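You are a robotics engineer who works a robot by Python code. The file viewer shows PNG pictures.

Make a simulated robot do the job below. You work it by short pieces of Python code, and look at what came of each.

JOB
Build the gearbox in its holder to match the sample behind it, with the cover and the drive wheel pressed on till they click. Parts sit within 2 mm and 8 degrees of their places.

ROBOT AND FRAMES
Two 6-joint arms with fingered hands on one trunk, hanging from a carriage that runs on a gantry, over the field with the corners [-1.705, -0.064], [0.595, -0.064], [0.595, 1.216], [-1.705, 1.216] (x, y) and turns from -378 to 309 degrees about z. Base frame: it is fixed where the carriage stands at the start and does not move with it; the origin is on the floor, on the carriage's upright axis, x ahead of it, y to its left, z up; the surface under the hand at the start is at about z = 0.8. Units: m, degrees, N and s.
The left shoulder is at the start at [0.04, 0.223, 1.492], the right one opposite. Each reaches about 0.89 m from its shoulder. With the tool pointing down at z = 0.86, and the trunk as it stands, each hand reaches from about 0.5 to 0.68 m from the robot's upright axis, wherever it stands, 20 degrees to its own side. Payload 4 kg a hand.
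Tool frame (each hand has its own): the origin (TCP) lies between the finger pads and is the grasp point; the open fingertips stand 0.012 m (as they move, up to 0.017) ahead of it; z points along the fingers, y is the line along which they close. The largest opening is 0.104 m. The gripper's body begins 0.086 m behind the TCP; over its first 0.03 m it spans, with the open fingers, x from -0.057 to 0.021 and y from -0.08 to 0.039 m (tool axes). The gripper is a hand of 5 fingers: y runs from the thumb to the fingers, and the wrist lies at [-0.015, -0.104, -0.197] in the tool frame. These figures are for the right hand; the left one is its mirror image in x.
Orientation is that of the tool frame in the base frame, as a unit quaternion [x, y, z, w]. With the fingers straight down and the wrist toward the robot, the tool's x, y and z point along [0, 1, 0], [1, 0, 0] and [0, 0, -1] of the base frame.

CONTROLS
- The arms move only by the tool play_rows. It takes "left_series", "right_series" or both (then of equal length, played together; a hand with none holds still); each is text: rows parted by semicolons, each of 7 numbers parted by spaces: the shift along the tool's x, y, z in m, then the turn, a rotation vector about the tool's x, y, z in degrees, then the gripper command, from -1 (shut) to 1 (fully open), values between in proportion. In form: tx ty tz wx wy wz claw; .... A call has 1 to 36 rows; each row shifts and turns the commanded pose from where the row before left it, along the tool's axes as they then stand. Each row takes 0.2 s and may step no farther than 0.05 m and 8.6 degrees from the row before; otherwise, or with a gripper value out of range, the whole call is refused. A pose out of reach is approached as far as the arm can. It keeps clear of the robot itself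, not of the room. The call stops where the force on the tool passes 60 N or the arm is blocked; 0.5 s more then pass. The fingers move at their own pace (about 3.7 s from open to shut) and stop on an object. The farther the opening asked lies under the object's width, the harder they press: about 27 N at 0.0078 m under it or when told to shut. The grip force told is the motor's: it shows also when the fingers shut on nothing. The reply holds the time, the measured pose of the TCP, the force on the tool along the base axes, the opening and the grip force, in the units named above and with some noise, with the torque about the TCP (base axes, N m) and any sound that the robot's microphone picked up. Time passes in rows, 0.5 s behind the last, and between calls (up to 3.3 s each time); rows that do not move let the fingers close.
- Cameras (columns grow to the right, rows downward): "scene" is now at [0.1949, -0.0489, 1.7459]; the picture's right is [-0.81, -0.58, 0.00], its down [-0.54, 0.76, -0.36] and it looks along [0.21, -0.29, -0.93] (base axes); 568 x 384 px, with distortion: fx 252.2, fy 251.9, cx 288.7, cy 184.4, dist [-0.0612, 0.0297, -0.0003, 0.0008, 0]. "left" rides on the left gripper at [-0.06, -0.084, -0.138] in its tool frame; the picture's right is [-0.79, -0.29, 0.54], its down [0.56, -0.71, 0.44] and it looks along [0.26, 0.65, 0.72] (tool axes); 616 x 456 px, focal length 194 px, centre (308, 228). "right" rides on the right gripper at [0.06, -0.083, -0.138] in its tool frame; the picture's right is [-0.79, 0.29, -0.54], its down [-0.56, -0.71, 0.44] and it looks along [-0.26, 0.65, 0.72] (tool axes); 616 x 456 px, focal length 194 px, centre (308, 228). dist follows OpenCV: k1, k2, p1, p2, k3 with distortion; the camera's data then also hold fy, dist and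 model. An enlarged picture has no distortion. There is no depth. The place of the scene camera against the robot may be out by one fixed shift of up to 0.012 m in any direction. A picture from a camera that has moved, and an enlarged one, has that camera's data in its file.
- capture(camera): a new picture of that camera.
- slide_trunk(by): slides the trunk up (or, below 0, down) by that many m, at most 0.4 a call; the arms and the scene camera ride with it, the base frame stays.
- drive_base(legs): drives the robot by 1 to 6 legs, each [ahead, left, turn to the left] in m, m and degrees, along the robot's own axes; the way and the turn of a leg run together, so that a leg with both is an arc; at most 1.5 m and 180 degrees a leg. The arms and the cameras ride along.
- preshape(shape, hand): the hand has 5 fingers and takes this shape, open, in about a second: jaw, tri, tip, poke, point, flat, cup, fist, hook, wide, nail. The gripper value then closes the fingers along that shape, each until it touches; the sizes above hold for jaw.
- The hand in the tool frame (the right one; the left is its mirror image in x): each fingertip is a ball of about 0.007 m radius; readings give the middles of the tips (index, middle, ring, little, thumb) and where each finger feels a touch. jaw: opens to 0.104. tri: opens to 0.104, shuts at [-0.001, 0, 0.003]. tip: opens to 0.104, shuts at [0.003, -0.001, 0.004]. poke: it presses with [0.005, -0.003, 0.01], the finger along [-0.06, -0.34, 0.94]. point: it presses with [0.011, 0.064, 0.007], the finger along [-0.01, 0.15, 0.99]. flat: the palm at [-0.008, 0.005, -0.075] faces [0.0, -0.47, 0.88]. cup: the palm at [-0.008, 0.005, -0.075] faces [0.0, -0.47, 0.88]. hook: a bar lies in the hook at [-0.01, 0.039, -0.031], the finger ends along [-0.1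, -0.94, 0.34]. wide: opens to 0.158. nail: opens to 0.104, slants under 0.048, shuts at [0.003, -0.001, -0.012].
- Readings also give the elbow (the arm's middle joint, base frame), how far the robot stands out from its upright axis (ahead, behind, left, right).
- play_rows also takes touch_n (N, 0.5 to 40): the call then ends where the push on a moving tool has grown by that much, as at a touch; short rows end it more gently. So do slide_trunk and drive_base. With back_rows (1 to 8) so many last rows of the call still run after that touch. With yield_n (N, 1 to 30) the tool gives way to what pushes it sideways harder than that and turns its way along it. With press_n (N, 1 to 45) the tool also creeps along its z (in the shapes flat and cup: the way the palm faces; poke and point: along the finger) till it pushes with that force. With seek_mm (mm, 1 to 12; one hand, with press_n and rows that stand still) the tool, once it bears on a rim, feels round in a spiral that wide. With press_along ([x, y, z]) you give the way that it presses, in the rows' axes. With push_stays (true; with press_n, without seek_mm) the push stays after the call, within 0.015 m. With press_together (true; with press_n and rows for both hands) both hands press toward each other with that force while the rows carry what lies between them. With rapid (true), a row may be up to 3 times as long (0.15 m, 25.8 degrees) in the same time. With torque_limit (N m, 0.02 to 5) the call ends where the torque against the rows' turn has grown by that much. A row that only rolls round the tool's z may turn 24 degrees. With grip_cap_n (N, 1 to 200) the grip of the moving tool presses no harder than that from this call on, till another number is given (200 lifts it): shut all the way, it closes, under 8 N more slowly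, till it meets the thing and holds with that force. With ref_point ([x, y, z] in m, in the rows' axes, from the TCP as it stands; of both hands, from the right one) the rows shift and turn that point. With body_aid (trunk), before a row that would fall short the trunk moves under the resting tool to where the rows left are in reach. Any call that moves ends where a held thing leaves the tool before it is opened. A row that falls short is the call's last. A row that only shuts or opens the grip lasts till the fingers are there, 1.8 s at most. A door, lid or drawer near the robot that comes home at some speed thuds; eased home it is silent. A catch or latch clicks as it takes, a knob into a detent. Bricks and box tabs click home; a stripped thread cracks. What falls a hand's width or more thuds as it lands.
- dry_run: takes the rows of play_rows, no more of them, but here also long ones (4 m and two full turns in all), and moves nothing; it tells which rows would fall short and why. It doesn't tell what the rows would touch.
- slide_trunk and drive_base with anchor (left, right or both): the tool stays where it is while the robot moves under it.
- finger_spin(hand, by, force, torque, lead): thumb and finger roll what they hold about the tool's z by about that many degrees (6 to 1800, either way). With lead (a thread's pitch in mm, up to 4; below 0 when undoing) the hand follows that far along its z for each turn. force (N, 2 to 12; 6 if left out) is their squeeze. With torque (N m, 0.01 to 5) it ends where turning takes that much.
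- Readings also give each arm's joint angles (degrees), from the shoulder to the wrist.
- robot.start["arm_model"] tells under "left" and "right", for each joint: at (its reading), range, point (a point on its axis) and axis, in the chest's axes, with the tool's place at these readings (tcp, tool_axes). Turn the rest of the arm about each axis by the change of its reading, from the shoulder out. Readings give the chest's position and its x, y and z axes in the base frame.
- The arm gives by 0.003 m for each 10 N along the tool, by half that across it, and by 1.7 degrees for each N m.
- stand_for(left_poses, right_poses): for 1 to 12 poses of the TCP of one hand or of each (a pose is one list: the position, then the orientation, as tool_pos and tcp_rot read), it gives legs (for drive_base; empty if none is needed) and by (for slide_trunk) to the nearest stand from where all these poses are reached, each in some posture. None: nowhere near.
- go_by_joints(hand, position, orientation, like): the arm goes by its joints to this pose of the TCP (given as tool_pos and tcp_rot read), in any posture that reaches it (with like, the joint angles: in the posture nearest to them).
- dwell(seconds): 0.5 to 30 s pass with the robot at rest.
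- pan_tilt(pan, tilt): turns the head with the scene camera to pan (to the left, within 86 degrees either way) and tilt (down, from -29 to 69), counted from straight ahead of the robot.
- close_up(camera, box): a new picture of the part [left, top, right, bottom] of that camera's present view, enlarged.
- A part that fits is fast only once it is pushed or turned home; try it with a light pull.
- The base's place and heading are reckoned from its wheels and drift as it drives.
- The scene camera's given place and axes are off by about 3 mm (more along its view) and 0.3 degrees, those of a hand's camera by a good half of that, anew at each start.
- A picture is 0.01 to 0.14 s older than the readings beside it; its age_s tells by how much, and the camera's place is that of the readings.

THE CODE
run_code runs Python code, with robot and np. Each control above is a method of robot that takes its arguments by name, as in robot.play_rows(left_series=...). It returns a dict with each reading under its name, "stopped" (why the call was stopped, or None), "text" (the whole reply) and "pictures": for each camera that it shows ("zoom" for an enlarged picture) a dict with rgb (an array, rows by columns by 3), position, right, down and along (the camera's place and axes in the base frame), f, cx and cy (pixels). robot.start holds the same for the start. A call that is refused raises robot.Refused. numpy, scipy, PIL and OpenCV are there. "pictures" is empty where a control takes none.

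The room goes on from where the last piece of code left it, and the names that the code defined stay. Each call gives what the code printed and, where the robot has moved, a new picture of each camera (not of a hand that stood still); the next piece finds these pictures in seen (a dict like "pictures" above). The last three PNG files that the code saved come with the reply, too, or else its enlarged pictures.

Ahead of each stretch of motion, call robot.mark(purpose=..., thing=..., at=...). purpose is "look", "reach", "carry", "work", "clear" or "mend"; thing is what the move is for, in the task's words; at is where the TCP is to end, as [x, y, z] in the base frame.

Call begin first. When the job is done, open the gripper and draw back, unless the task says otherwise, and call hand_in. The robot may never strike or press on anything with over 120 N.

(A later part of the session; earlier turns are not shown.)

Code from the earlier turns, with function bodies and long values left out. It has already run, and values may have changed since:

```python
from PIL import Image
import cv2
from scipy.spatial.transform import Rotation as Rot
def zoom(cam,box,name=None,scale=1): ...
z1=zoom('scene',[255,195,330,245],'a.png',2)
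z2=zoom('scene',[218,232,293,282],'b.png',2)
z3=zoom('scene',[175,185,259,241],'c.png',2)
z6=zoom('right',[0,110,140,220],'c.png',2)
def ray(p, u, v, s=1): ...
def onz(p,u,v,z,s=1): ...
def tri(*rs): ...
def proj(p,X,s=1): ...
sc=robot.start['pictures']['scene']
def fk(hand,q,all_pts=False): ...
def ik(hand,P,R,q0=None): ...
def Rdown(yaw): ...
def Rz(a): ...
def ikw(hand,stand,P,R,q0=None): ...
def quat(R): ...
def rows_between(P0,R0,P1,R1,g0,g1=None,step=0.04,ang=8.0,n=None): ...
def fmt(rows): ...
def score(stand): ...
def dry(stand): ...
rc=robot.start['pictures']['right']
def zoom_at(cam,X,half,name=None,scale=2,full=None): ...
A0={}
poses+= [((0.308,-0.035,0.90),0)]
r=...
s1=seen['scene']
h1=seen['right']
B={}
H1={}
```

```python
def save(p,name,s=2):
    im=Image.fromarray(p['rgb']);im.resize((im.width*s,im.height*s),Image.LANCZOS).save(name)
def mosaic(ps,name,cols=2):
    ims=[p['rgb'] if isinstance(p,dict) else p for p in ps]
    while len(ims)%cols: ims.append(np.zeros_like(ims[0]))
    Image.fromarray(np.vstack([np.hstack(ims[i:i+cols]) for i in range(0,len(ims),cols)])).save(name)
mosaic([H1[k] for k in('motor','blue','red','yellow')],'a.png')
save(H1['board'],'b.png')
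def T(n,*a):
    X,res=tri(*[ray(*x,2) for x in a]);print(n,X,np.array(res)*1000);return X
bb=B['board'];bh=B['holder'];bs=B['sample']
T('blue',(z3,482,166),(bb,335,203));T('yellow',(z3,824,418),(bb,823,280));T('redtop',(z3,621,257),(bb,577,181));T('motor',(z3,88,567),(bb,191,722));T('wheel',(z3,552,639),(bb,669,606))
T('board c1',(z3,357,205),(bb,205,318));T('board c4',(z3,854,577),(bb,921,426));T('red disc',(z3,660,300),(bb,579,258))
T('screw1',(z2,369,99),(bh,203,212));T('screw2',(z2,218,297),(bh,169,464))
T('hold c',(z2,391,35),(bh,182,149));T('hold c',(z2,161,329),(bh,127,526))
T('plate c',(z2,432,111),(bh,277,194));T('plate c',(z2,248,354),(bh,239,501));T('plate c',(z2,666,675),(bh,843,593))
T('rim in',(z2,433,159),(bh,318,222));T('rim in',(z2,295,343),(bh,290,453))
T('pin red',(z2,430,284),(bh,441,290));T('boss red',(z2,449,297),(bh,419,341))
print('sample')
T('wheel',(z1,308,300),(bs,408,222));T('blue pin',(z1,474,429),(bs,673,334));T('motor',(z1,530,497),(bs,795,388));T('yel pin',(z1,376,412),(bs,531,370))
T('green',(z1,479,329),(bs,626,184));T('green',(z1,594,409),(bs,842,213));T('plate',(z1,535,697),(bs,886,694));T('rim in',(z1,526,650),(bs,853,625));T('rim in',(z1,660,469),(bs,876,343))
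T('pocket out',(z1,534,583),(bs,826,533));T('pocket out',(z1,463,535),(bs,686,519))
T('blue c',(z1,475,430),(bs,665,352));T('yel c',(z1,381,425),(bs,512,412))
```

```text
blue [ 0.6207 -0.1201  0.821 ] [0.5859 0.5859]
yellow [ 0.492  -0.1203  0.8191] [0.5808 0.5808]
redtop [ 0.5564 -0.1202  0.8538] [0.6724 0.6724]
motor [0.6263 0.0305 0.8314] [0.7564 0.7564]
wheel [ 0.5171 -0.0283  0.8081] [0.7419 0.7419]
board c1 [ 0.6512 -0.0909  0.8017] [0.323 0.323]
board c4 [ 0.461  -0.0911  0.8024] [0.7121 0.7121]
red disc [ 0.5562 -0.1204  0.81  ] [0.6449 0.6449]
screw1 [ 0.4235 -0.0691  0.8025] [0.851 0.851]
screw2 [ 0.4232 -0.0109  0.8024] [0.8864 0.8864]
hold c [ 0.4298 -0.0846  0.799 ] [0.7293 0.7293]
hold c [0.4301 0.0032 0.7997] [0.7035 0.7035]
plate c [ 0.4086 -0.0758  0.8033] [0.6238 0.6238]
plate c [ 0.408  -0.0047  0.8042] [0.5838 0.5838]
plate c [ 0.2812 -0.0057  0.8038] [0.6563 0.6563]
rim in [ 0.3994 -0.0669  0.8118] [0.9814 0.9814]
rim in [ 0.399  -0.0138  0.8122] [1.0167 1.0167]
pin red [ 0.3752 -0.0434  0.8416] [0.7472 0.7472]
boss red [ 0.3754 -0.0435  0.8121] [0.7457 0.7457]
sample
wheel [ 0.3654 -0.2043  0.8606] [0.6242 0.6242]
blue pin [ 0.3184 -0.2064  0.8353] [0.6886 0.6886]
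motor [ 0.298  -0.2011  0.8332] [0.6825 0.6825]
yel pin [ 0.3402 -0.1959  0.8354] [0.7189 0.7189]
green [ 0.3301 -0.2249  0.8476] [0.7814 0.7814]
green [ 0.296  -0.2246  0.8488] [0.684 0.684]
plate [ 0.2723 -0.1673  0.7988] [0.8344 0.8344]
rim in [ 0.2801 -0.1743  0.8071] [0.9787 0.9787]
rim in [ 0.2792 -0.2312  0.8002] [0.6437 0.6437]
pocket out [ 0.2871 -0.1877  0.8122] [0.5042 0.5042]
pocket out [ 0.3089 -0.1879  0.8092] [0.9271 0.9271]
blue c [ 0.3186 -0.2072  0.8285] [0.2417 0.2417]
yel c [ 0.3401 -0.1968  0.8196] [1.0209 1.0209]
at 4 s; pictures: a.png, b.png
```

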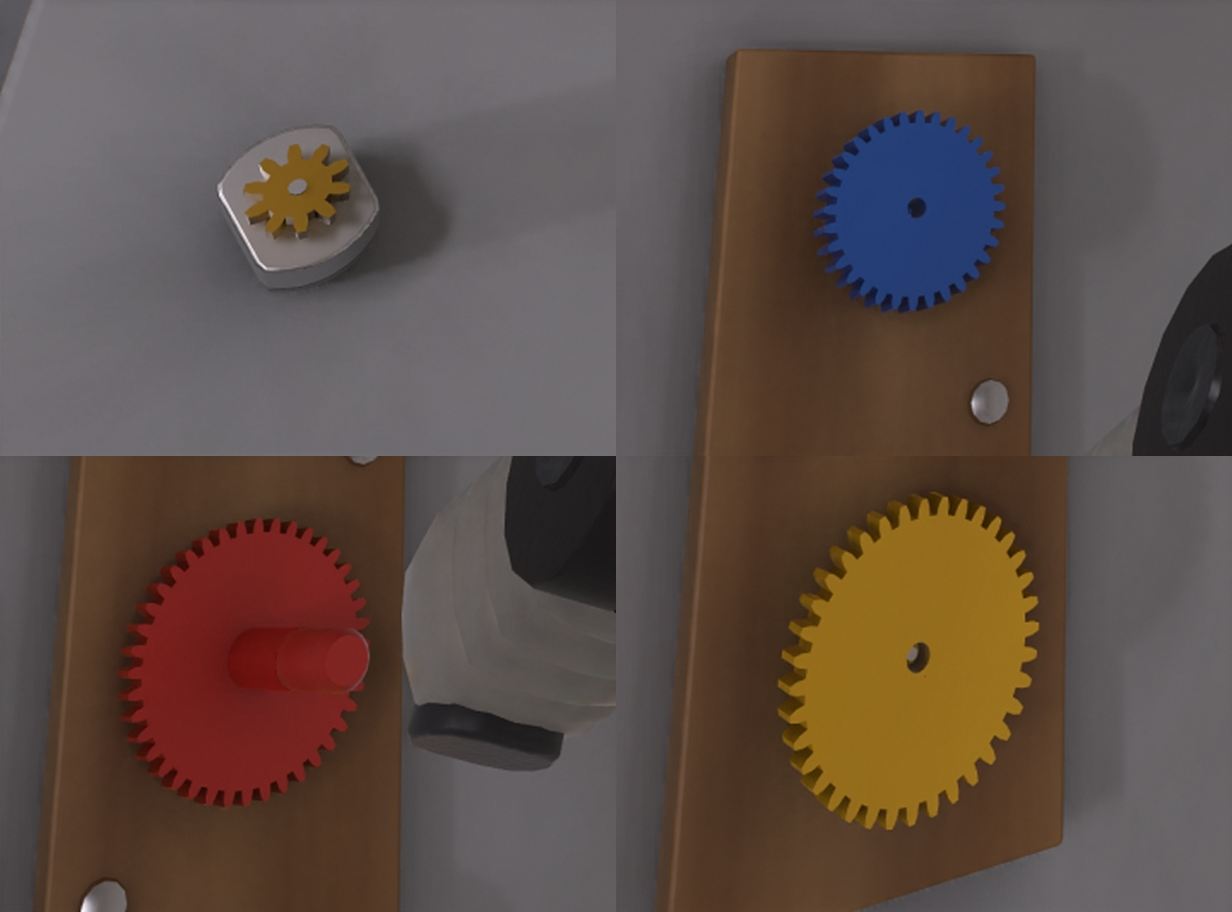

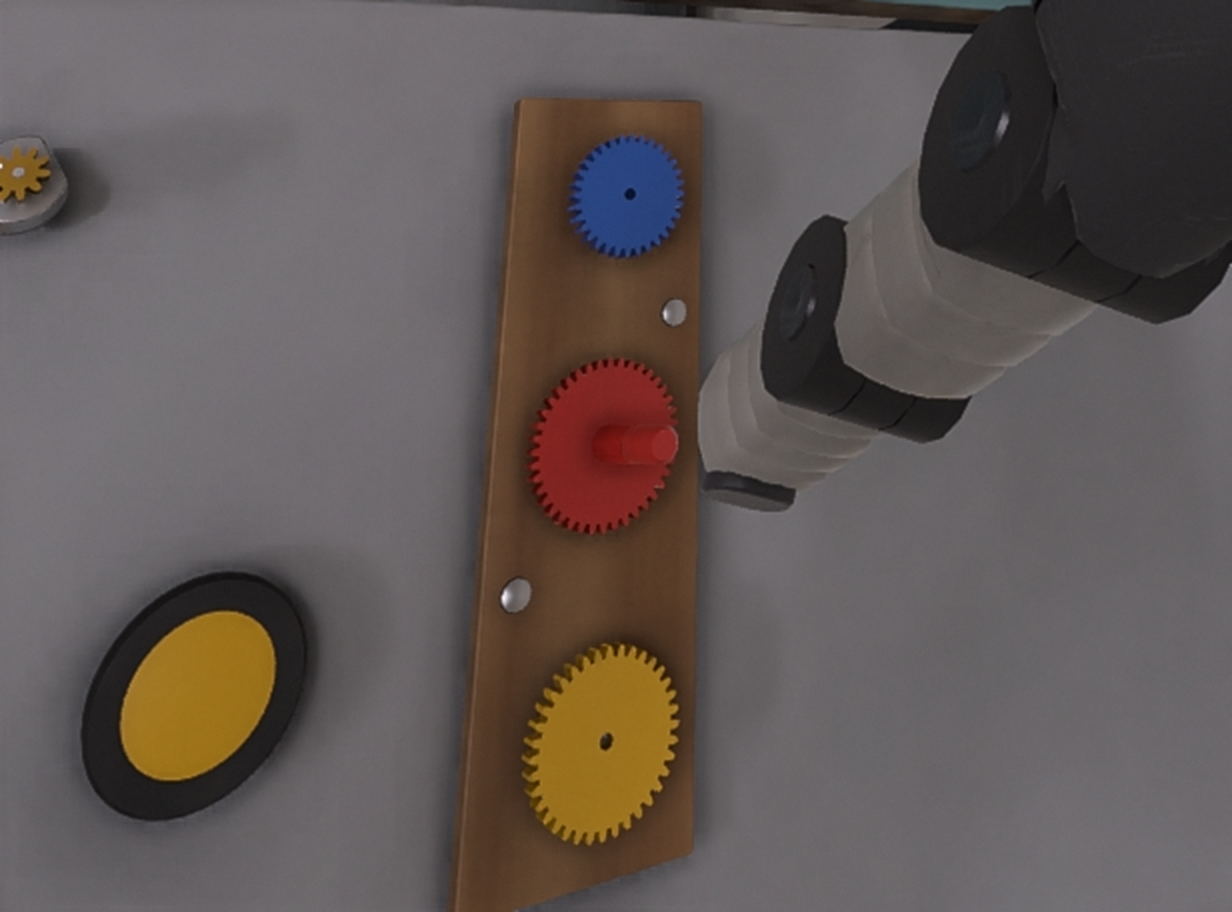

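```python
r=robot.preshape(shape='tri',hand='right'); last=r
def show(r,keys=('time_s','right_tool_pos','right_tcp_rot','right_force','right_torque','right_gripper_width','right_gripper_force','right_fingertips','right_joint angles')):
    print('\n'.join(l for l in r['text'].split('\n') if not l.startswith(('left','trunk travel','stands out','chest axes','head pan','right_elbow','right_shape','robot x'))))
show(r)
p=robot.capture(camera='right')['pictures']['right'];print(p['position'],p['along'],p['right'])
ST=(0.316,0.465,-25.85,1.492)
def check_path(way,q0,n=12,stand=None):
    q=np.array(q0,float);stand=stand or ST
    for (Pa,ya),(Pb,yb) in zip(way[:-1],way[1:]):
        for s in np.linspace(0,1,n+1)[1:]:
            P=np.array(Pa)*(1-s)+np.array(Pb)*s;y=ya*(1-s)+yb*s
            q,e,mg=ikw('right',stand,P,Rdown(y),q)
            print(P,round(y),q.round(0),round(e,1),round(mg))
check_path([((0.6235,0.03,0.89),35),((0.308,-0.037,0.89),90),((0.308,-0.037,0.83),90)],[18,10,0,54,49,-63,-82],4)
print()
check_path([((0.6235,0.03,0.89),35),((0.308,-0.037,0.89),-90),((0.308,-0.037,0.83),-90)],[18,10,0,54,49,-63,-82],4)
```

```text
time_s: 4.4
right_tool_pos: [0.6219, -0.0783, 1.0635]
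right_tcp_rot: [0.848, 0.53, 0.0, 0.0]
right_force: [0.0, 0.5, -0.4]
right_torque: [0.03, 0.02, -0.01]
right_gripper_width: 0.1038
right_gripper_force: 0.1
right_fingertips: [[0.0114, 0.0579, 0.0022], [-0.0097, 0.0593, 0.0038], [-0.0265, -0.007, -0.0517], [-0.0419, -0.0095, -0.055], [0.0003, -0.059, 0.0023]]
right_joint angles: [6.1, 17.5, 0.0, 106.7, 15.5, -75.1, 5.1]
chest position: [0.3167, 0.4643, 1.4923]
[0.5744 0.0139 1.2019] [ 0.4704 -0.5146 -0.7169] [-0.0856 -0.8352  0.5433]
[0.5446 0.0132 0.89  ] 49 [  3.  20.   0.  83.  56. -80. -81.] 0.0 35
[ 0.4657 -0.0035  0.89  ] 62 [ -3.  28.   0.  86.  66. -85. -94.] 0.0 30
[ 0.3869 -0.0202  0.89  ] 76 [  -9.   36.    0.   86.   72.  -89. -109.] 0.0 26
[ 0.308 -0.037  0.89 ] 90 [ -16.   42.    0.   86.   75.  -91. -124.] 0.0 24
[ 0.308 -0.037  0.875] 90 [ -14.   40.    0.   82.   72.  -91. -126.] 0.0 24
[ 0.308 -0.037  0.86 ] 90 [ -12.   38.    0.   78.   70.  -91. -129.] 0.0 24
[ 0.308 -0.037  0.845] 90 [  -9.   36.    0.   74.   68.  -91. -132.] 0.0 24
[ 0.308 -0.037  0.83 ] 90 [  -7.   34.    0.   69.   65.  -91. -135.] 0.0 24

[0.5446 0.0132 0.89  ] 4 [-10.  15.   0.  96.  35. -54. -35.] 0.0 38
[ 0.4657 -0.0035  0.89  ] -28 [-24.  16.   0. 102.  10. -41.   7.] 0.0 39
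[ 0.3869 -0.0202  0.89  ] -59 [-33.  16.   0. 101. -18. -42.  56.] 0.0 33
[ 0.308 -0.037  0.89 ] -90 [-37.  19.   0. 101. -26. -56.  90.] 0.0 29
[ 0.308 -0.037  0.875] -90 [-36.  17.   0.  97. -27. -54.  91.] 0.0 30
[ 0.308 -0.037  0.86 ] -90 [-34.  17.   0.  94. -29. -51.  92.] 0.0 32
[ 0.308 -0.037  0.845] -90 [-33.  16.   0.  90. -30. -49.  93.] 0.0 33
[ 0.308 -0.037  0.83 ] -90 [-31.  15.   0.  86. -32. -47.  94.] 0.0 35
at 4 s; pictures: scene
```

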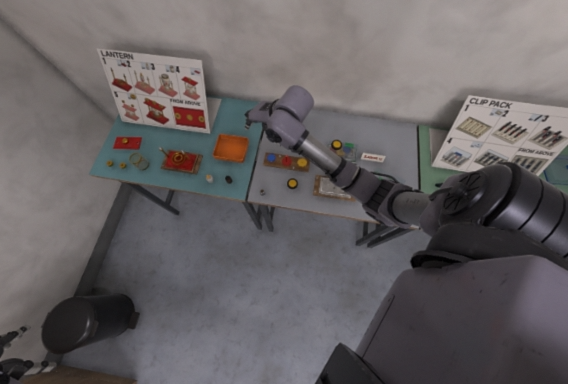

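```python
print('motor',tri(ray(H1['motor'],297,186),ray(z6,466,140,2)),onz(H1['motor'],297,186,0.835))
m=H1['motor']
pa=[onz(m,u,v,0.825) for u,v in [(219,190),(264,269),(334,128),(378,205)]]
print(pa,[np.degrees(np.arctan2(*(pa[i]-pa[i+1])[1::-1])) for i in (0,2)])
def cur(r=None):
    r=r or last
    return np.array(r['right_tool_pos']),Rot.from_quat(r['right_tcp_rot']).as_matrix()
def yaw_of(R): return np.degrees(np.arctan2(R[1,1],R[0,1]))
def gw(w): return float(np.clip(w/0.104*2-1,-1,1))
G=1.0
def path_rows(pts,R1,g1=None,vmax=0.04,amax=7.5,P0=None,R0=None,rot_span=(0,1),g_span=(0,1),blend=0.03,nmin=2,rv=None):
    """smooth path through pts (corners rounded), turning to R1 on the way"""
    if P0 is None: P0,R0=cur()
    g0=G; g1=g0 if g1 is None else g1
    W=[np.array(P0,float)]+[np.array(p,float) for p in pts]
    D=[W[0]]
    for i in range(1,len(W)-1):
        a,b,c=W[i-1],W[i],W[i+1]
        la=min(blend,np.linalg.norm(a-b)*0.5);lc=min(blend,np.linalg.norm(c-b)*0.5)
        pa=b+(a-b)/np.linalg.norm(a-b)*la;pc=b+(c-b)/np.linalg.norm(c-b)*lc
        for t in np.linspace(0,1,12): D.append((1-t)**2*pa+2*t*(1-t)*b+t*t*pc)
    D.append(W[-1]);D=np.array(D)
    S=np.r_[0,np.cumsum(np.linalg.norm(np.diff(D,axis=0),axis=1)+1e-9)];L=S[-1]
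    if rv is None: rv=Rot.from_matrix(R0.T@R1).as_rotvec()
    for n in range(nmin,80):
        t=np.linspace(0,1,n+1);s=0.35*t+0.65*(3*t*t-2*t**3)
        Ps=np.c_[[np.interp(s*L,S,D[:,k]) for k in range(3)]].T
        fr=np.clip((s-rot_span[0])/(rot_span[1]-rot_span[0]),0,1)
        if np.linalg.norm(np.diff(Ps,axis=0),axis=1).max()<=vmax and np.degrees(np.linalg.norm(rv))*np.diff(fr).max()<=amax:break
    fg=np.clip((t-g_span[0])/(g_span[1]-g_span[0]),0,1)
    rows=[]
    for i in range(n):
        R=R0@Rot.from_rotvec(rv*fr[i]).as_matrix()
        rows.append(list(R.T@(Ps[i+1]-Ps[i]))+list(np.degrees(rv)*(fr[i+1]-fr[i]))+[g0+(g1-g0)*fg[i+1]])
    return rows
def play(rows,quiet=False,**k):
    global last,G
    r=robot.play_rows(right_series=fmt(rows),**k);last=r;G=rows[-1][6]
    if not quiet: show(r)
    return r
def still(n,g=None): return [[0,0,0,0,0,0,G if g is None else g]]*n
robot.mark(purpose='reach',thing='motor',at=[0.623,0.03,0.895])
r=play(path_rows([(0.623,0.03,0.895)],Rdown(35),gw(0.05),g_span=(0,0.3)))
print(r['pictures'].keys())
```

```text
motor (array([0.626 , 0.0322, 0.8332]), [np.float64(0.0013020397562882073), np.float64(0.0013020397562880555)]) [0.627  0.0316 0.835 ]
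[array([0.6279, 0.0409, 0.825 ]), array([0.6174, 0.0333, 0.825 ]), array([0.6363, 0.0295, 0.825 ]), array([0.6257, 0.0219, 0.825 ])] [np.float64(35.71790057114909), np.float64(35.54129018987562)]
time_s: 7.1
right_tool_pos: [0.622, 0.0305, 0.8951]
right_tcp_rot: [0.46, 0.888, 0.0, 0.001]
right_force: [0.9, -0.3, -0.2]
right_torque: [0.01, 0.02, -0.04]
right_gripper_width: 0.0483
right_gripper_force: 0.1
right_fingertips: [[0.0087, 0.0325, 0.0044], [-0.0108, 0.0322, 0.0033], [-0.0258, -0.0071, -0.0546], [-0.0425, -0.0106, -0.0621], [0.0002, -0.0334, 0.0028]]
right_joint angles: [8.7, 11.0, 0.0, 80.1, 45.0, -73.2, -68.5]
right joints allow a turn about the tool's z of: [110.0, -90.0]
chest position: [0.3166, 0.4643, 1.4923]
dict_keys([])
at 7 s; pictures: scene, right
```

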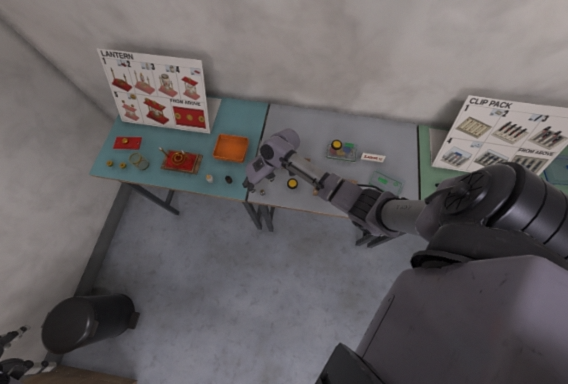

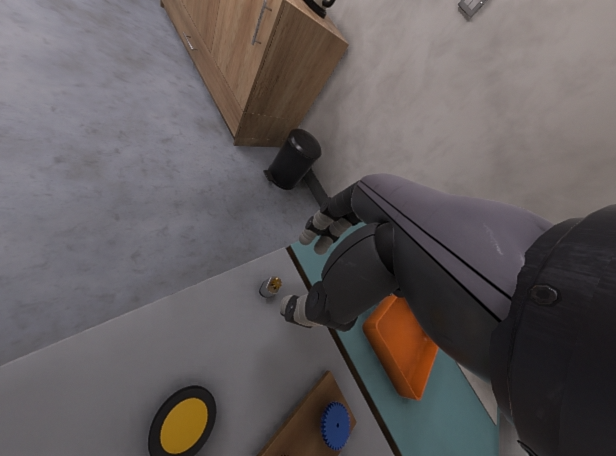

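```python
h2=seen['right'];s2=seen['scene']
LOG=[]
def camrel(p,r=None):
    P,R=cur(r); C=np.c_[p['right'],p['down'],p['along']]
    return R.T@(p['position']-P),R.T@C
print(camrel(h2)); print(camrel(rc,robot.start))
H2={}
H2['motor']=zoom_at('right',(0.626,0.031,0.82),30,full=h2)
H2['wheel']=zoom_at('right',(0.515,-0.028,0.813),55,full=h2)
H2['blue']=zoom_at('right',(0.63,-0.105,0.82),60,full=h2)
H2['fing']=zoom('right',[250,210,370,340])
mosaic([H2[k] for k in('motor','wheel','blue','fing')],'a.png')
B['sample2']=zoom_at('scene',(0.335,-0.2,0.825),24,'b.png',full=s2)
B['cover']=zoom_at('scene',(0.143,-0.093,0.82),26,'c.png',full=s2)
print(s2['position'],s2['along'])
```

```text
(array([ 0.0599, -0.0825, -0.138 ]), array([[-0.7901, -0.5569, -0.2561],
       [ 0.2877, -0.7058,  0.6474],
       [-0.5412,  0.4378,  0.7179]]))
(array([ 0.0609, -0.0817, -0.138 ]), array([[-0.7899, -0.5577, -0.2552],
       [ 0.2887, -0.7053,  0.6474],
       [-0.5411,  0.4376,  0.7181]]))
[0.4708 0.3359 1.7459] [ 0.0601 -0.3549 -0.933 ]
at 7 s; pictures: a.png, b.png, c.png
```

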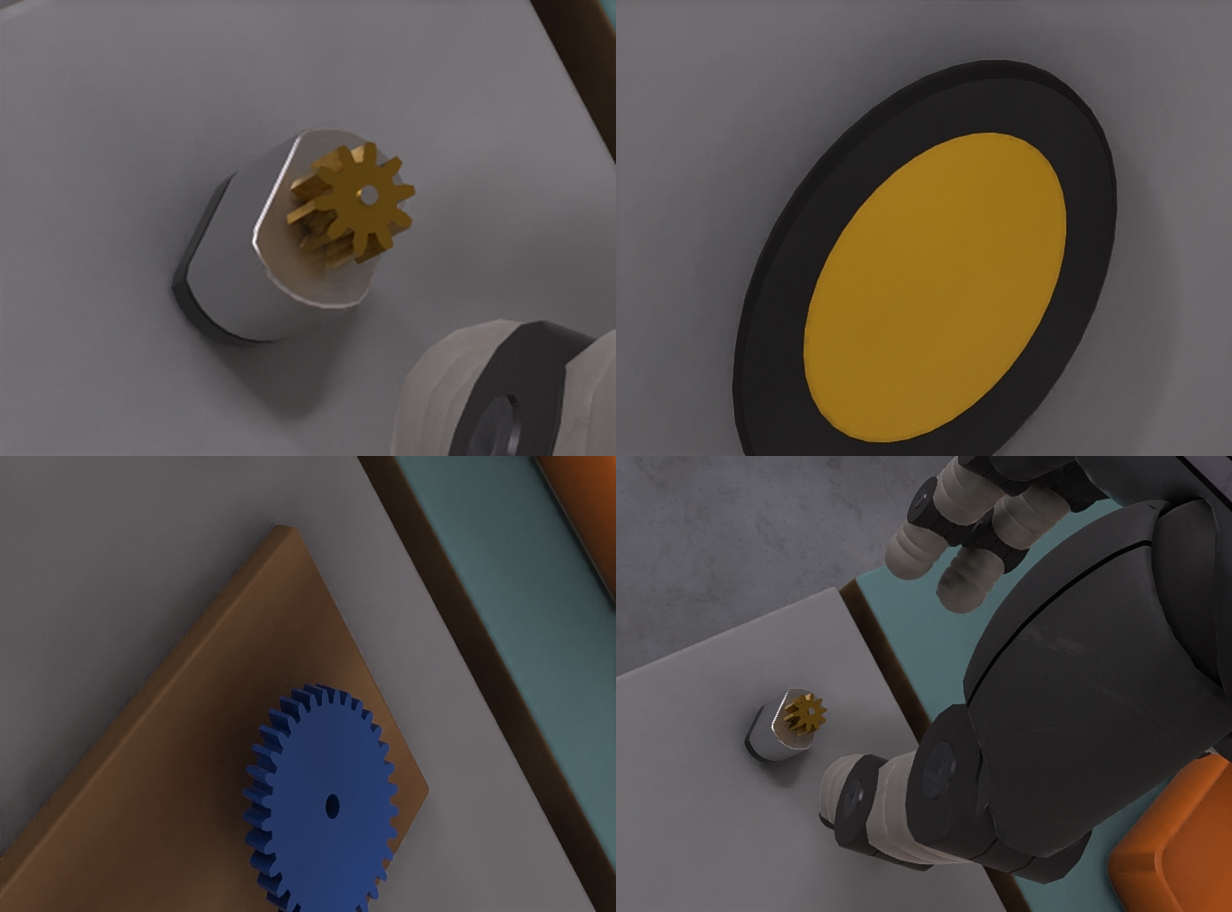

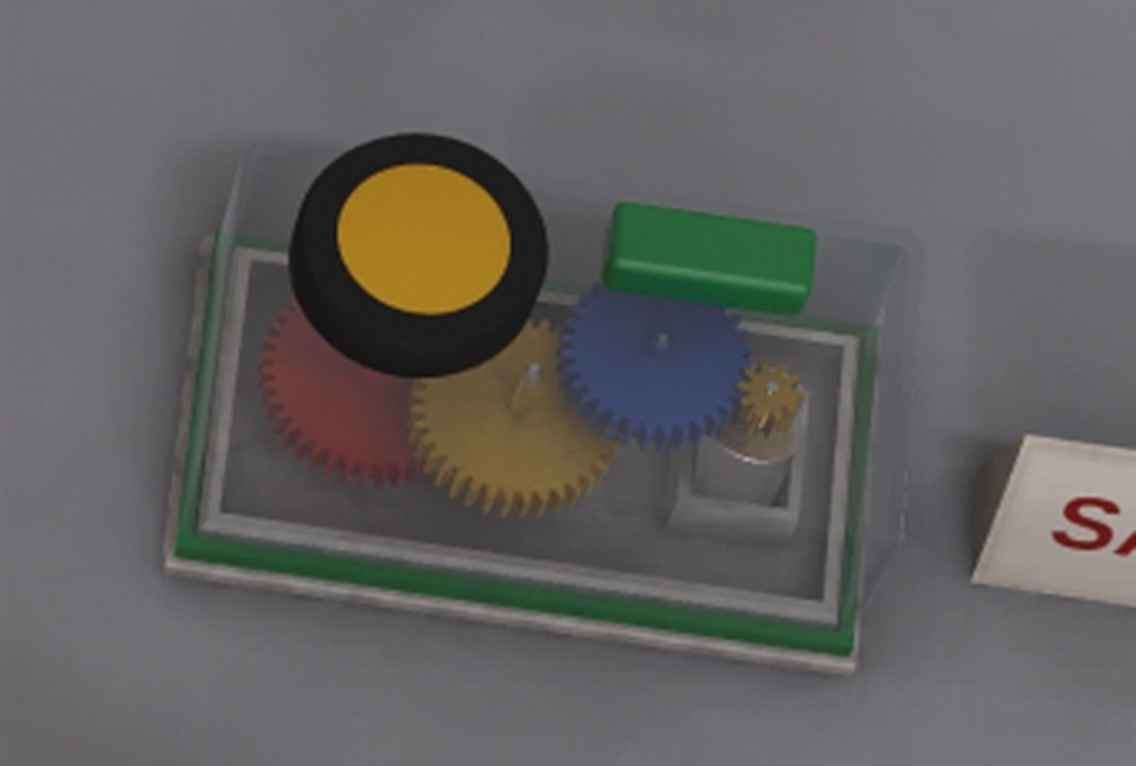

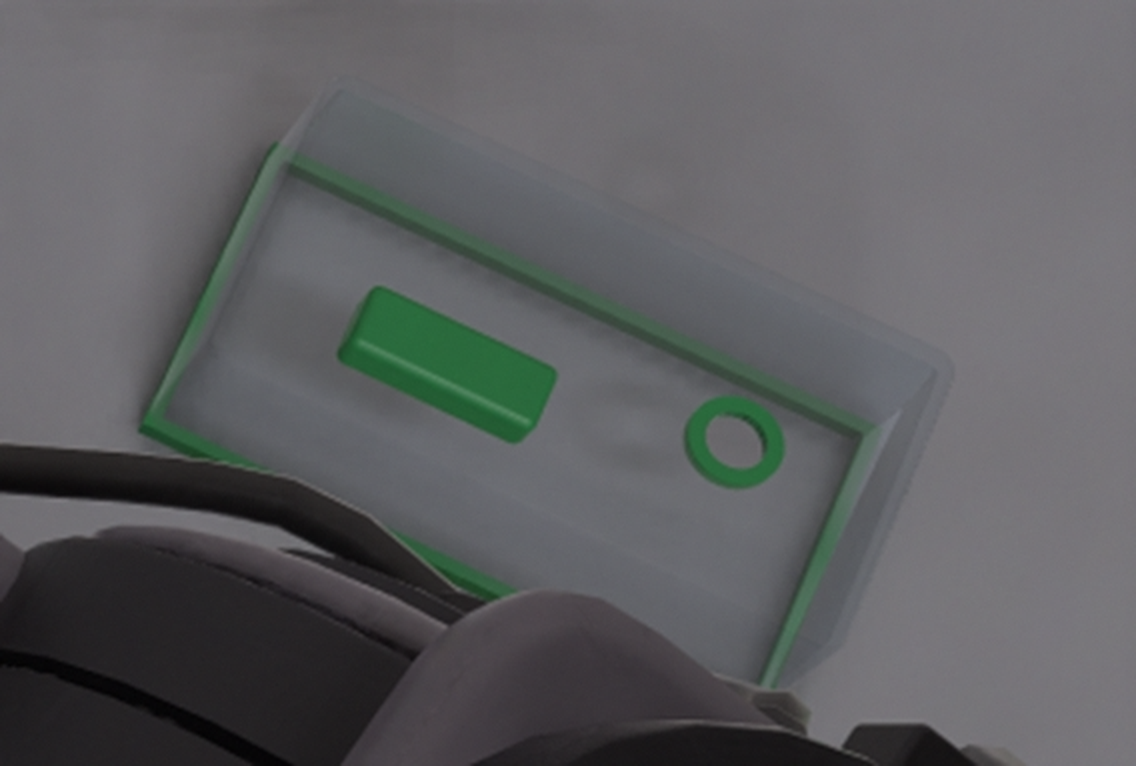

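```python
def T1(n,*a):
    X,res=tri(*[ray(*x) for x in a]);print(n,X,np.array(res)*1000);return X
T1('motor',(H1['motor'],297,186),(H2['motor'],369,195))
T1('blue',(H1['blue'],917-616,208),(H2['blue'],332.5,806-456))
T1('c2',(H1['blue'],1035-616,56),(H2['blue'],429,790-456))
T1('c1',(H1['blue'],737-616,51),(H2['blue'],295,528-456))
T1('mot corner',(H1['motor'],219,190),(H2['motor'],300,133))
T1('mot corner',(H1['motor'],264,269),(H2['motor'],255,240))
T1('mot corner',(H1['motor'],378,205),(H2['motor'],362,302))
def mask_contour(p,fn,seed=None):
    m=fn(p['rgb'].astype(float)).astype(np.uint8)
    m=cv2.morphologyEx(m,cv2.MORPH_OPEN,np.ones((3,3),np.uint8))
    cs,_=cv2.findContours(m,cv2.RETR_EXTERNAL,cv2.CHAIN_APPROX_NONE)
    if seed is not None: cs=[c for c in cs if cv2.pointPolygonTest(c,seed,False)>=0]
    return max(cs,key=cv2.contourArea)[:,0].astype(float)
isyel=lambda a:(a[...,0]-a[...,2]>50)&(a[...,1]-a[...,2]>35)
def onz_many(p,uv,z):
    d=((uv[:,0:1]-p['cx'])/p['f'])*p['right']+((uv[:,1:2]-p['cy'])/p['f'])*p['down']+p['along']
    return p['position']+d*((z-p['position'][2])/d[:,2:3])
def fitcircle(X):
    A=np.c_[2*X[:,0],2*X[:,1],np.ones(len(X))];s=np.linalg.lstsq(A,(X[:,:2]**2).sum(1),rcond=None)[0]
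    r=np.sqrt(s[2]+s[0]**2+s[1]**2);return s[:2],r,np.std(np.linalg.norm(X[:,:2]-s[:2],axis=1))
for z in(0.810,0.814):
  for p in(H1['wheel'],H2['wheel'],z6): print(z,fitcircle(onz_many(p,mask_contour(p,isyel),z)))
P,R=cur()
tips=np.array(last['right_fingertips'])@R.T+P
im=cv2.resize(H2['fing']['rgb'],None,fx=2,fy=2,interpolation=cv2.INTER_CUBIC)
for t in tips[[0,1,4]]:
    u,v=proj(H2['fing'],t,2)[0];d=(t-h2['position'])@h2['along']
    cv2.circle(im,(int(u),int(v)),int(0.007/d*H2['fing']['f']*2),(0,255,0),1)
Image.fromarray(im).save('a.png')
# motor bottom corner height
o,d=ray(H2['motor'],172,288);X=onz(H2['motor'],255,240,0.825);print(tri((o,d),(X,np.array([0,0,1.]))))
```

```text
motor [0.627  0.0311 0.8344] [0.5113 0.5113]
blue [ 0.6203 -0.1184  0.8268] [0.3403 0.3403]
c2 [ 0.6509 -0.1481  0.8091] [0.3584 0.3584]
c1 [ 0.6506 -0.0887  0.8092] [0.4903 0.4903]
mot corner [0.628  0.0406 0.8247] [0.309 0.309]
mot corner [0.6173 0.0328 0.8255] [0.495 0.495]
mot corner [0.6256 0.0214 0.8249] [0.5767 0.5767]
0.81 (array([ 0.5173, -0.027 ]), np.float64(0.015015428379591203), np.float64(4.603757204026038e-05))
0.81 (array([ 0.5173, -0.0283]), np.float64(0.015086579327799835), np.float64(3.72739811355954e-05))
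0.81 (array([ 0.5157, -0.0248]), np.float64(0.014899653132058824), np.float64(0.00011363554564034166))
0.814 (array([ 0.5179, -0.0266]), np.float64(0.014862131509963352), np.float64(4.556756109548863e-05))
0.814 (array([ 0.5174, -0.0273]), np.float64(0.014815846634606396), np.float64(3.660508959435236e-05))
0.814 (array([ 0.5148, -0.0276]), np.float64(0.014747693385672892), np.float64(0.00011247659055986745))
(array([0.6175, 0.0323, 0.7999]), [np.float64(7.850273025787725e-05), np.float64(7.850273025788666e-05)])
at 7 s; pictures: a.png
```

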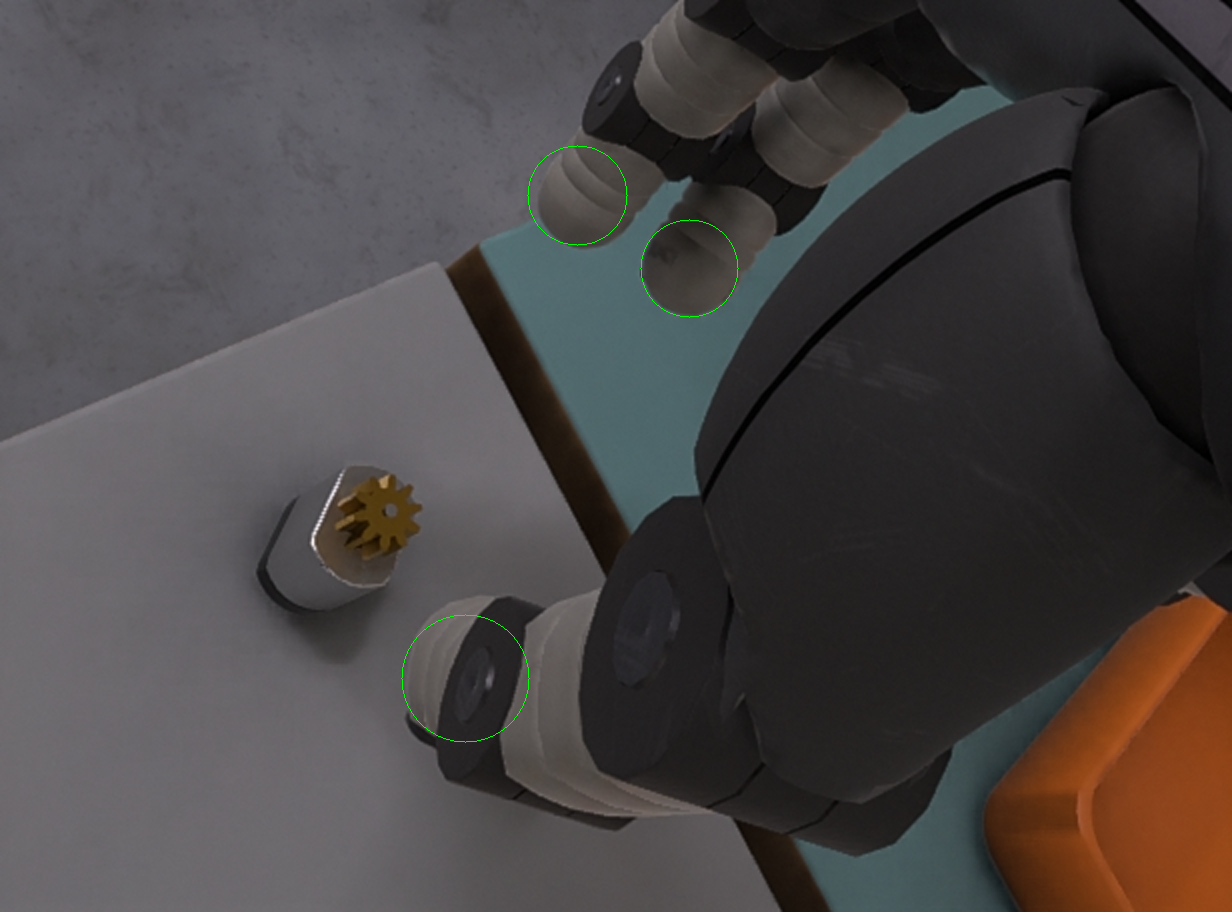

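```python
tg=(0.627,0.0315,0.8243)
robot.mark(purpose='reach',thing='motor',at=list(tg))
r=play(path_rows([(tg[0],tg[1],0.86),tg],Rdown(35.6),gw(0.036),vmax=0.018))
h=robot.capture(camera='right')['pictures']['right'];print(camrel(h)[0])
zf=zoom('right',[250,225,350,300],'a.png',2)
```

```text
time_s: 8.8
right_tool_pos: [0.6268, 0.0339, 0.8254]
right_tcp_rot: [0.458, 0.889, 0.001, -0.001]
right_force: [0.1, -0.2, -0.3]
right_torque: [-0.01, -0.01, 0.01]
right_gripper_width: 0.0352
right_gripper_force: 0.1
right_fingertips: [[0.0075, 0.0239, 0.0038], [-0.01, 0.025, 0.0033], [-0.0265, -0.0083, -0.0549], [-0.0425, -0.0106, -0.0621], [-0.0004, -0.0247, 0.003]]
right_joint angles: [15.2, 9.0, 0.0, 58.6, 47.3, -63.4, -80.7]
right joints allow a turn about the tool's z of: [170.0, -30.0]
chest position: [0.3166, 0.4643, 1.4923]
[ 0.0579 -0.0835 -0.138 ]
at 9 s; pictures: scene, right, a.png
```

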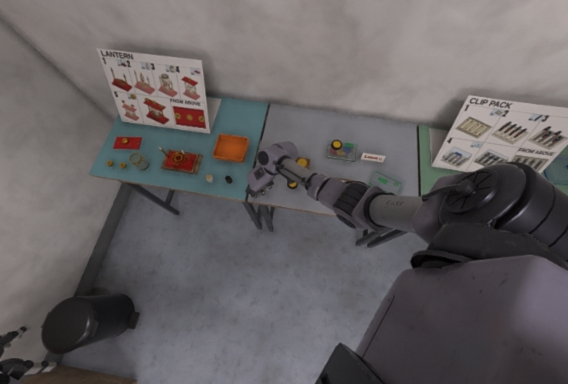

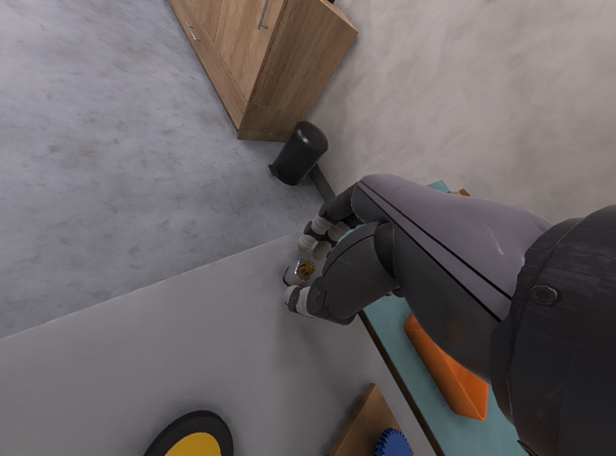

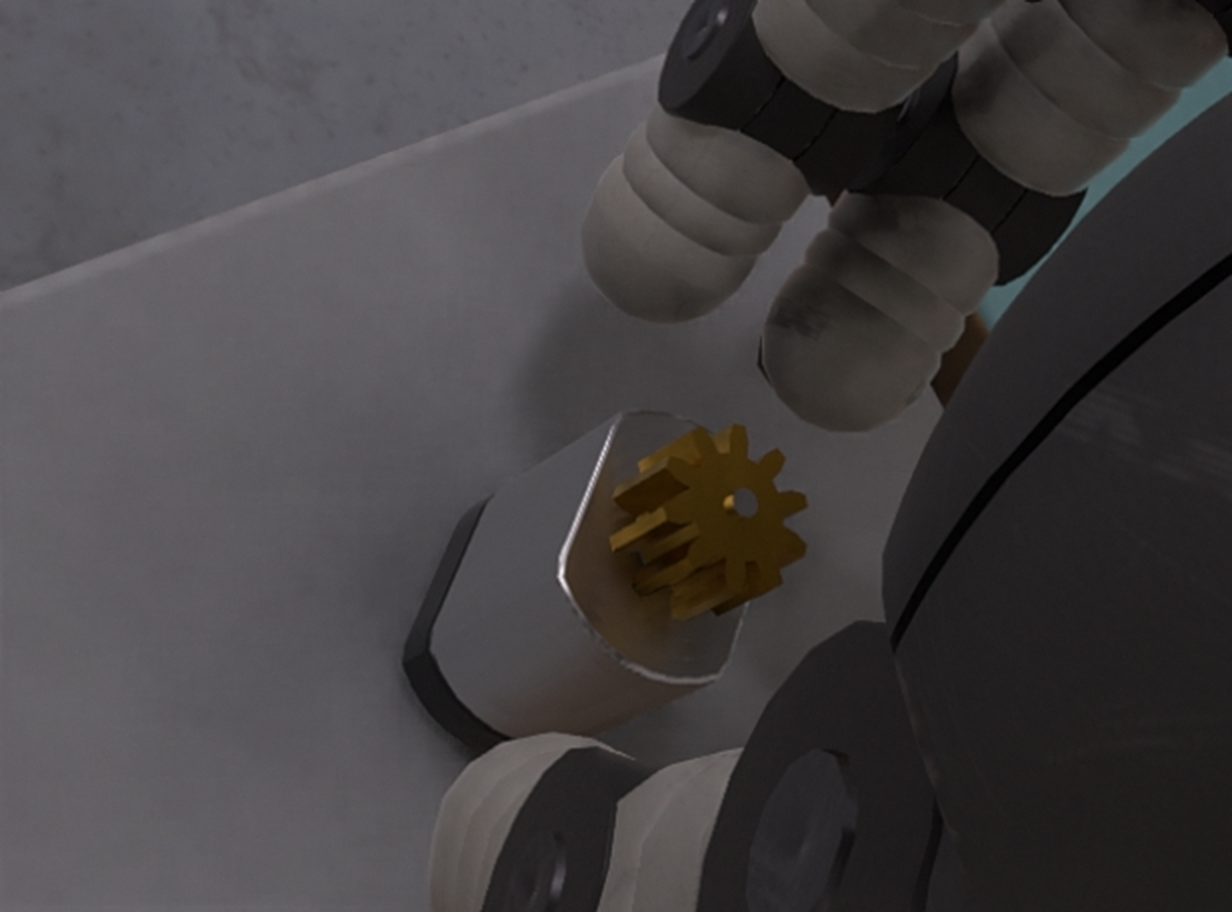

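```python
CREL=np.array([0.060,-0.083,-0.138])
RREL=Rot.from_matrix([camrel(rc,robot.start)[1],camrel(h)[1],np.array([[-0.7901,-0.5569,-0.2561],[0.2877,-0.7058,0.6474],[-0.5412,0.4378,0.7179]])]).mean().as_matrix()
def toolpose(p):
    C=Rot.from_matrix(np.c_[p['right'],p['down'],p['along']]).as_matrix();R=C@RREL.T
    return p['position']-R@CREL,R
cur_read=cur
def cur(r=None):
    if r is not None: return cur_read(r)
    return toolpose(robot.capture(camera='right')['pictures']['right'])
P,R=cur();print(P,yaw_of(R),R[:,2])
print('h2 pose',toolpose(h2)[0],'h1',toolpose(h1)[0],'h0',toolpose(rc)[0])
H3={'motor':zf}
X=onz(zf,746,502,0.8345,2);print(X,R.T@(X-P))
print(tri(ray(zf,746,502,2),ray(H2['motor'],369,195)),onz(H2['motor'],369,195,0.8345))
pa=[onz(zf,u,v,0.825,2) for u,v in [(620,415),(561,575),(718,679)]]
print([R.T@(x-P) for x in pa])
```

```text
[0.6279 0.0319 0.8256] 35.58820222252358 [ 0.001   0.0012 -1.    ]
h2 pose [0.6224 0.0306 0.895 ] h1 [ 0.6227 -0.0767  1.0639] h0 [ 0.5103 -0.3549  1.0641]
[0.6286 0.031  0.8345] [-0.0011  0.0001 -0.0089]
(array([0.6232, 0.0309, 0.8412]), [np.float64(0.00020349838229576856), np.float64(0.0002034983822957772)]) [0.6268 0.0306 0.8345]
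[array([0.0062, 0.0066, 0.0006]), array([ 0.006 , -0.0069,  0.0006]), array([-0.0079, -0.0073,  0.0006])]
at 9 s; pictures: none, as the robot has not moved
```

```python
r=play(still(1,-1)+still(2,-1),grip_cap_n=10)
zf2=zoom('right',[250,225,350,300],'a.png',2);print(cur()[0])
```

```text
time_s: 11.1
right_tool_pos: [0.6267, 0.0338, 0.8254]
right_tcp_rot: [0.458, 0.889, 0.001, -0.001]
right_force: [0.1, 0.8, 0.1]
right_mean force: [0.08, 0.03, 0.12]
right_torque: [-0.02, -0.02, -0.05]
right_gripper_width: 0.0122
right_gripper_force: 8.6
right_fingertips: [[0.0072, 0.0119, 0.0042], [-0.0097, 0.0114, 0.0034], [-0.0266, -0.0063, -0.064], [-0.0424, -0.0091, -0.0689], [-0.001, -0.0159, 0.0032]]
right_touch: [[0.0048, 0.0077, 0.0042], [-0.0068, 0.0065, 0.0023], -, -, [0.0, -0.0102, 0.003]]
right_joint angles: [15.2, 9.0, 0.0, 58.7, 47.2, -63.4, -80.6]
right joints allow a turn about the tool's z of: [170.0, -30.0]
chest position: [0.3167, 0.4643, 1.4923]
[0.6277 0.0318 0.8256]
at 11 s; pictures: scene, right, a.png
```

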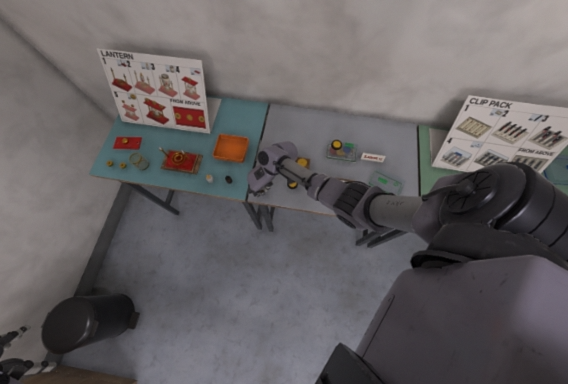

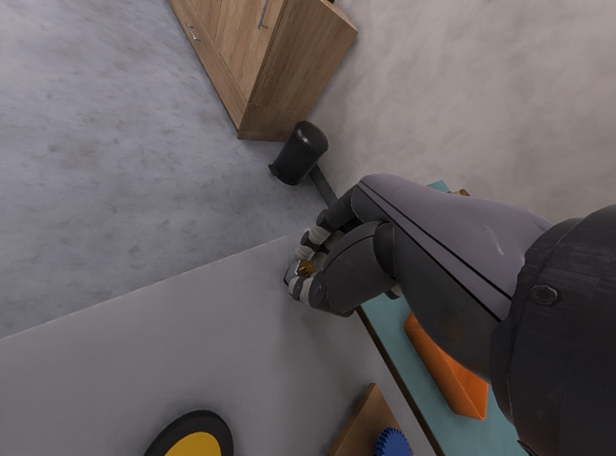

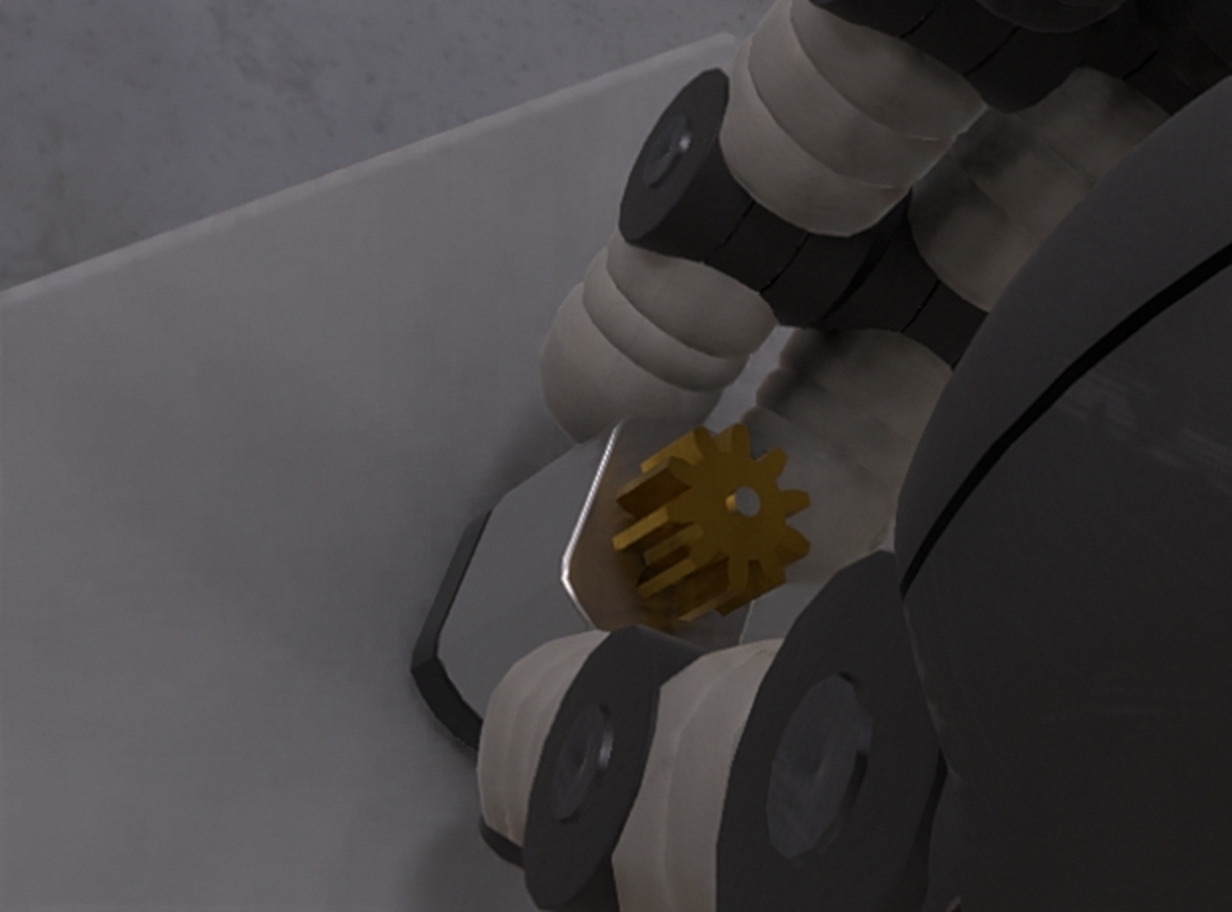

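```python
print([onz(z2,u,v,0.816,2) for u,v in [(660,403),(733,459),(662,556),(590,498)]])
P,R=cur()
tg=(0.307,-0.0395,0.872)
robot.mark(purpose='carry',thing='motor',at=list(tg))
rows=path_rows([(P[0],P[1],0.905),(tg[0],tg[1],0.905),tg],Rdown(90),vmax=0.035,rot_span=(0.08,0.9),blend=0.04)
print(len(rows),robot.dry_run(right_series=fmt(rows))['text'][:100])
r=play(rows)
h4=robot.capture(camera='right')['pictures']['right'];print(toolpose(h4))
H4={}
H4['motor']=zoom('right',[250,225,350,300])
H4['pocket']=zoom_at('right',(0.315,-0.04,0.83),50,'a.png',full=h4)
H4['all']=zoom_at('right',(0.335,-0.04,0.815),100,'b.png',full=h4)
```

```text
[array([ 0.3178, -0.0531,  0.816 ]), array([ 0.296, -0.053,  0.816]), array([ 0.2964, -0.0261,  0.816 ]), array([ 0.3181, -0.0265,  0.816 ])]
16 every row is in reach
right fingertips at the last pose, as now bent (base frame): [[0.299, -0.028, 
time_s: 13.2
right_tool_pos: [0.4924, 0.0014, 0.9044]
right_tcp_rot: [0.238, 0.971, -0.001, 0.002]
right_force: [0.8, -0.3, -0.8]
right_torque: [-0.03, 0.06, 0.01]
right_gripper_width: 0.0
right_gripper_force: 4.2
right_fingertips: [[0.0051, 0.0056, 0.0032], [-0.0099, 0.0059, 0.0047], [-0.0259, -0.0079, -0.0565], [-0.0418, -0.01, -0.0619], [0.0002, -0.008, 0.0034]]
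right_joint angles: [-0.5, 26.2, 0.0, 87.0, 63.3, -87.1, -91.7]
right joints allow a turn about the tool's z of: [240.0, -50.0]
chest position: [0.3168, 0.4644, 1.4923]
heard: thud
stopped in row 8 (right hand): the held thing left the tool; the commanded pose is now the measured one
(array([0.4927, 0.0035, 0.9049]), array([[-0.8863,  0.4631,  0.0032],
       [ 0.4631,  0.8863, -0.0016],
       [-0.0036,  0.0001, -1.    ]]))
at 13 s; pictures: scene, right, a.png, b.png
```

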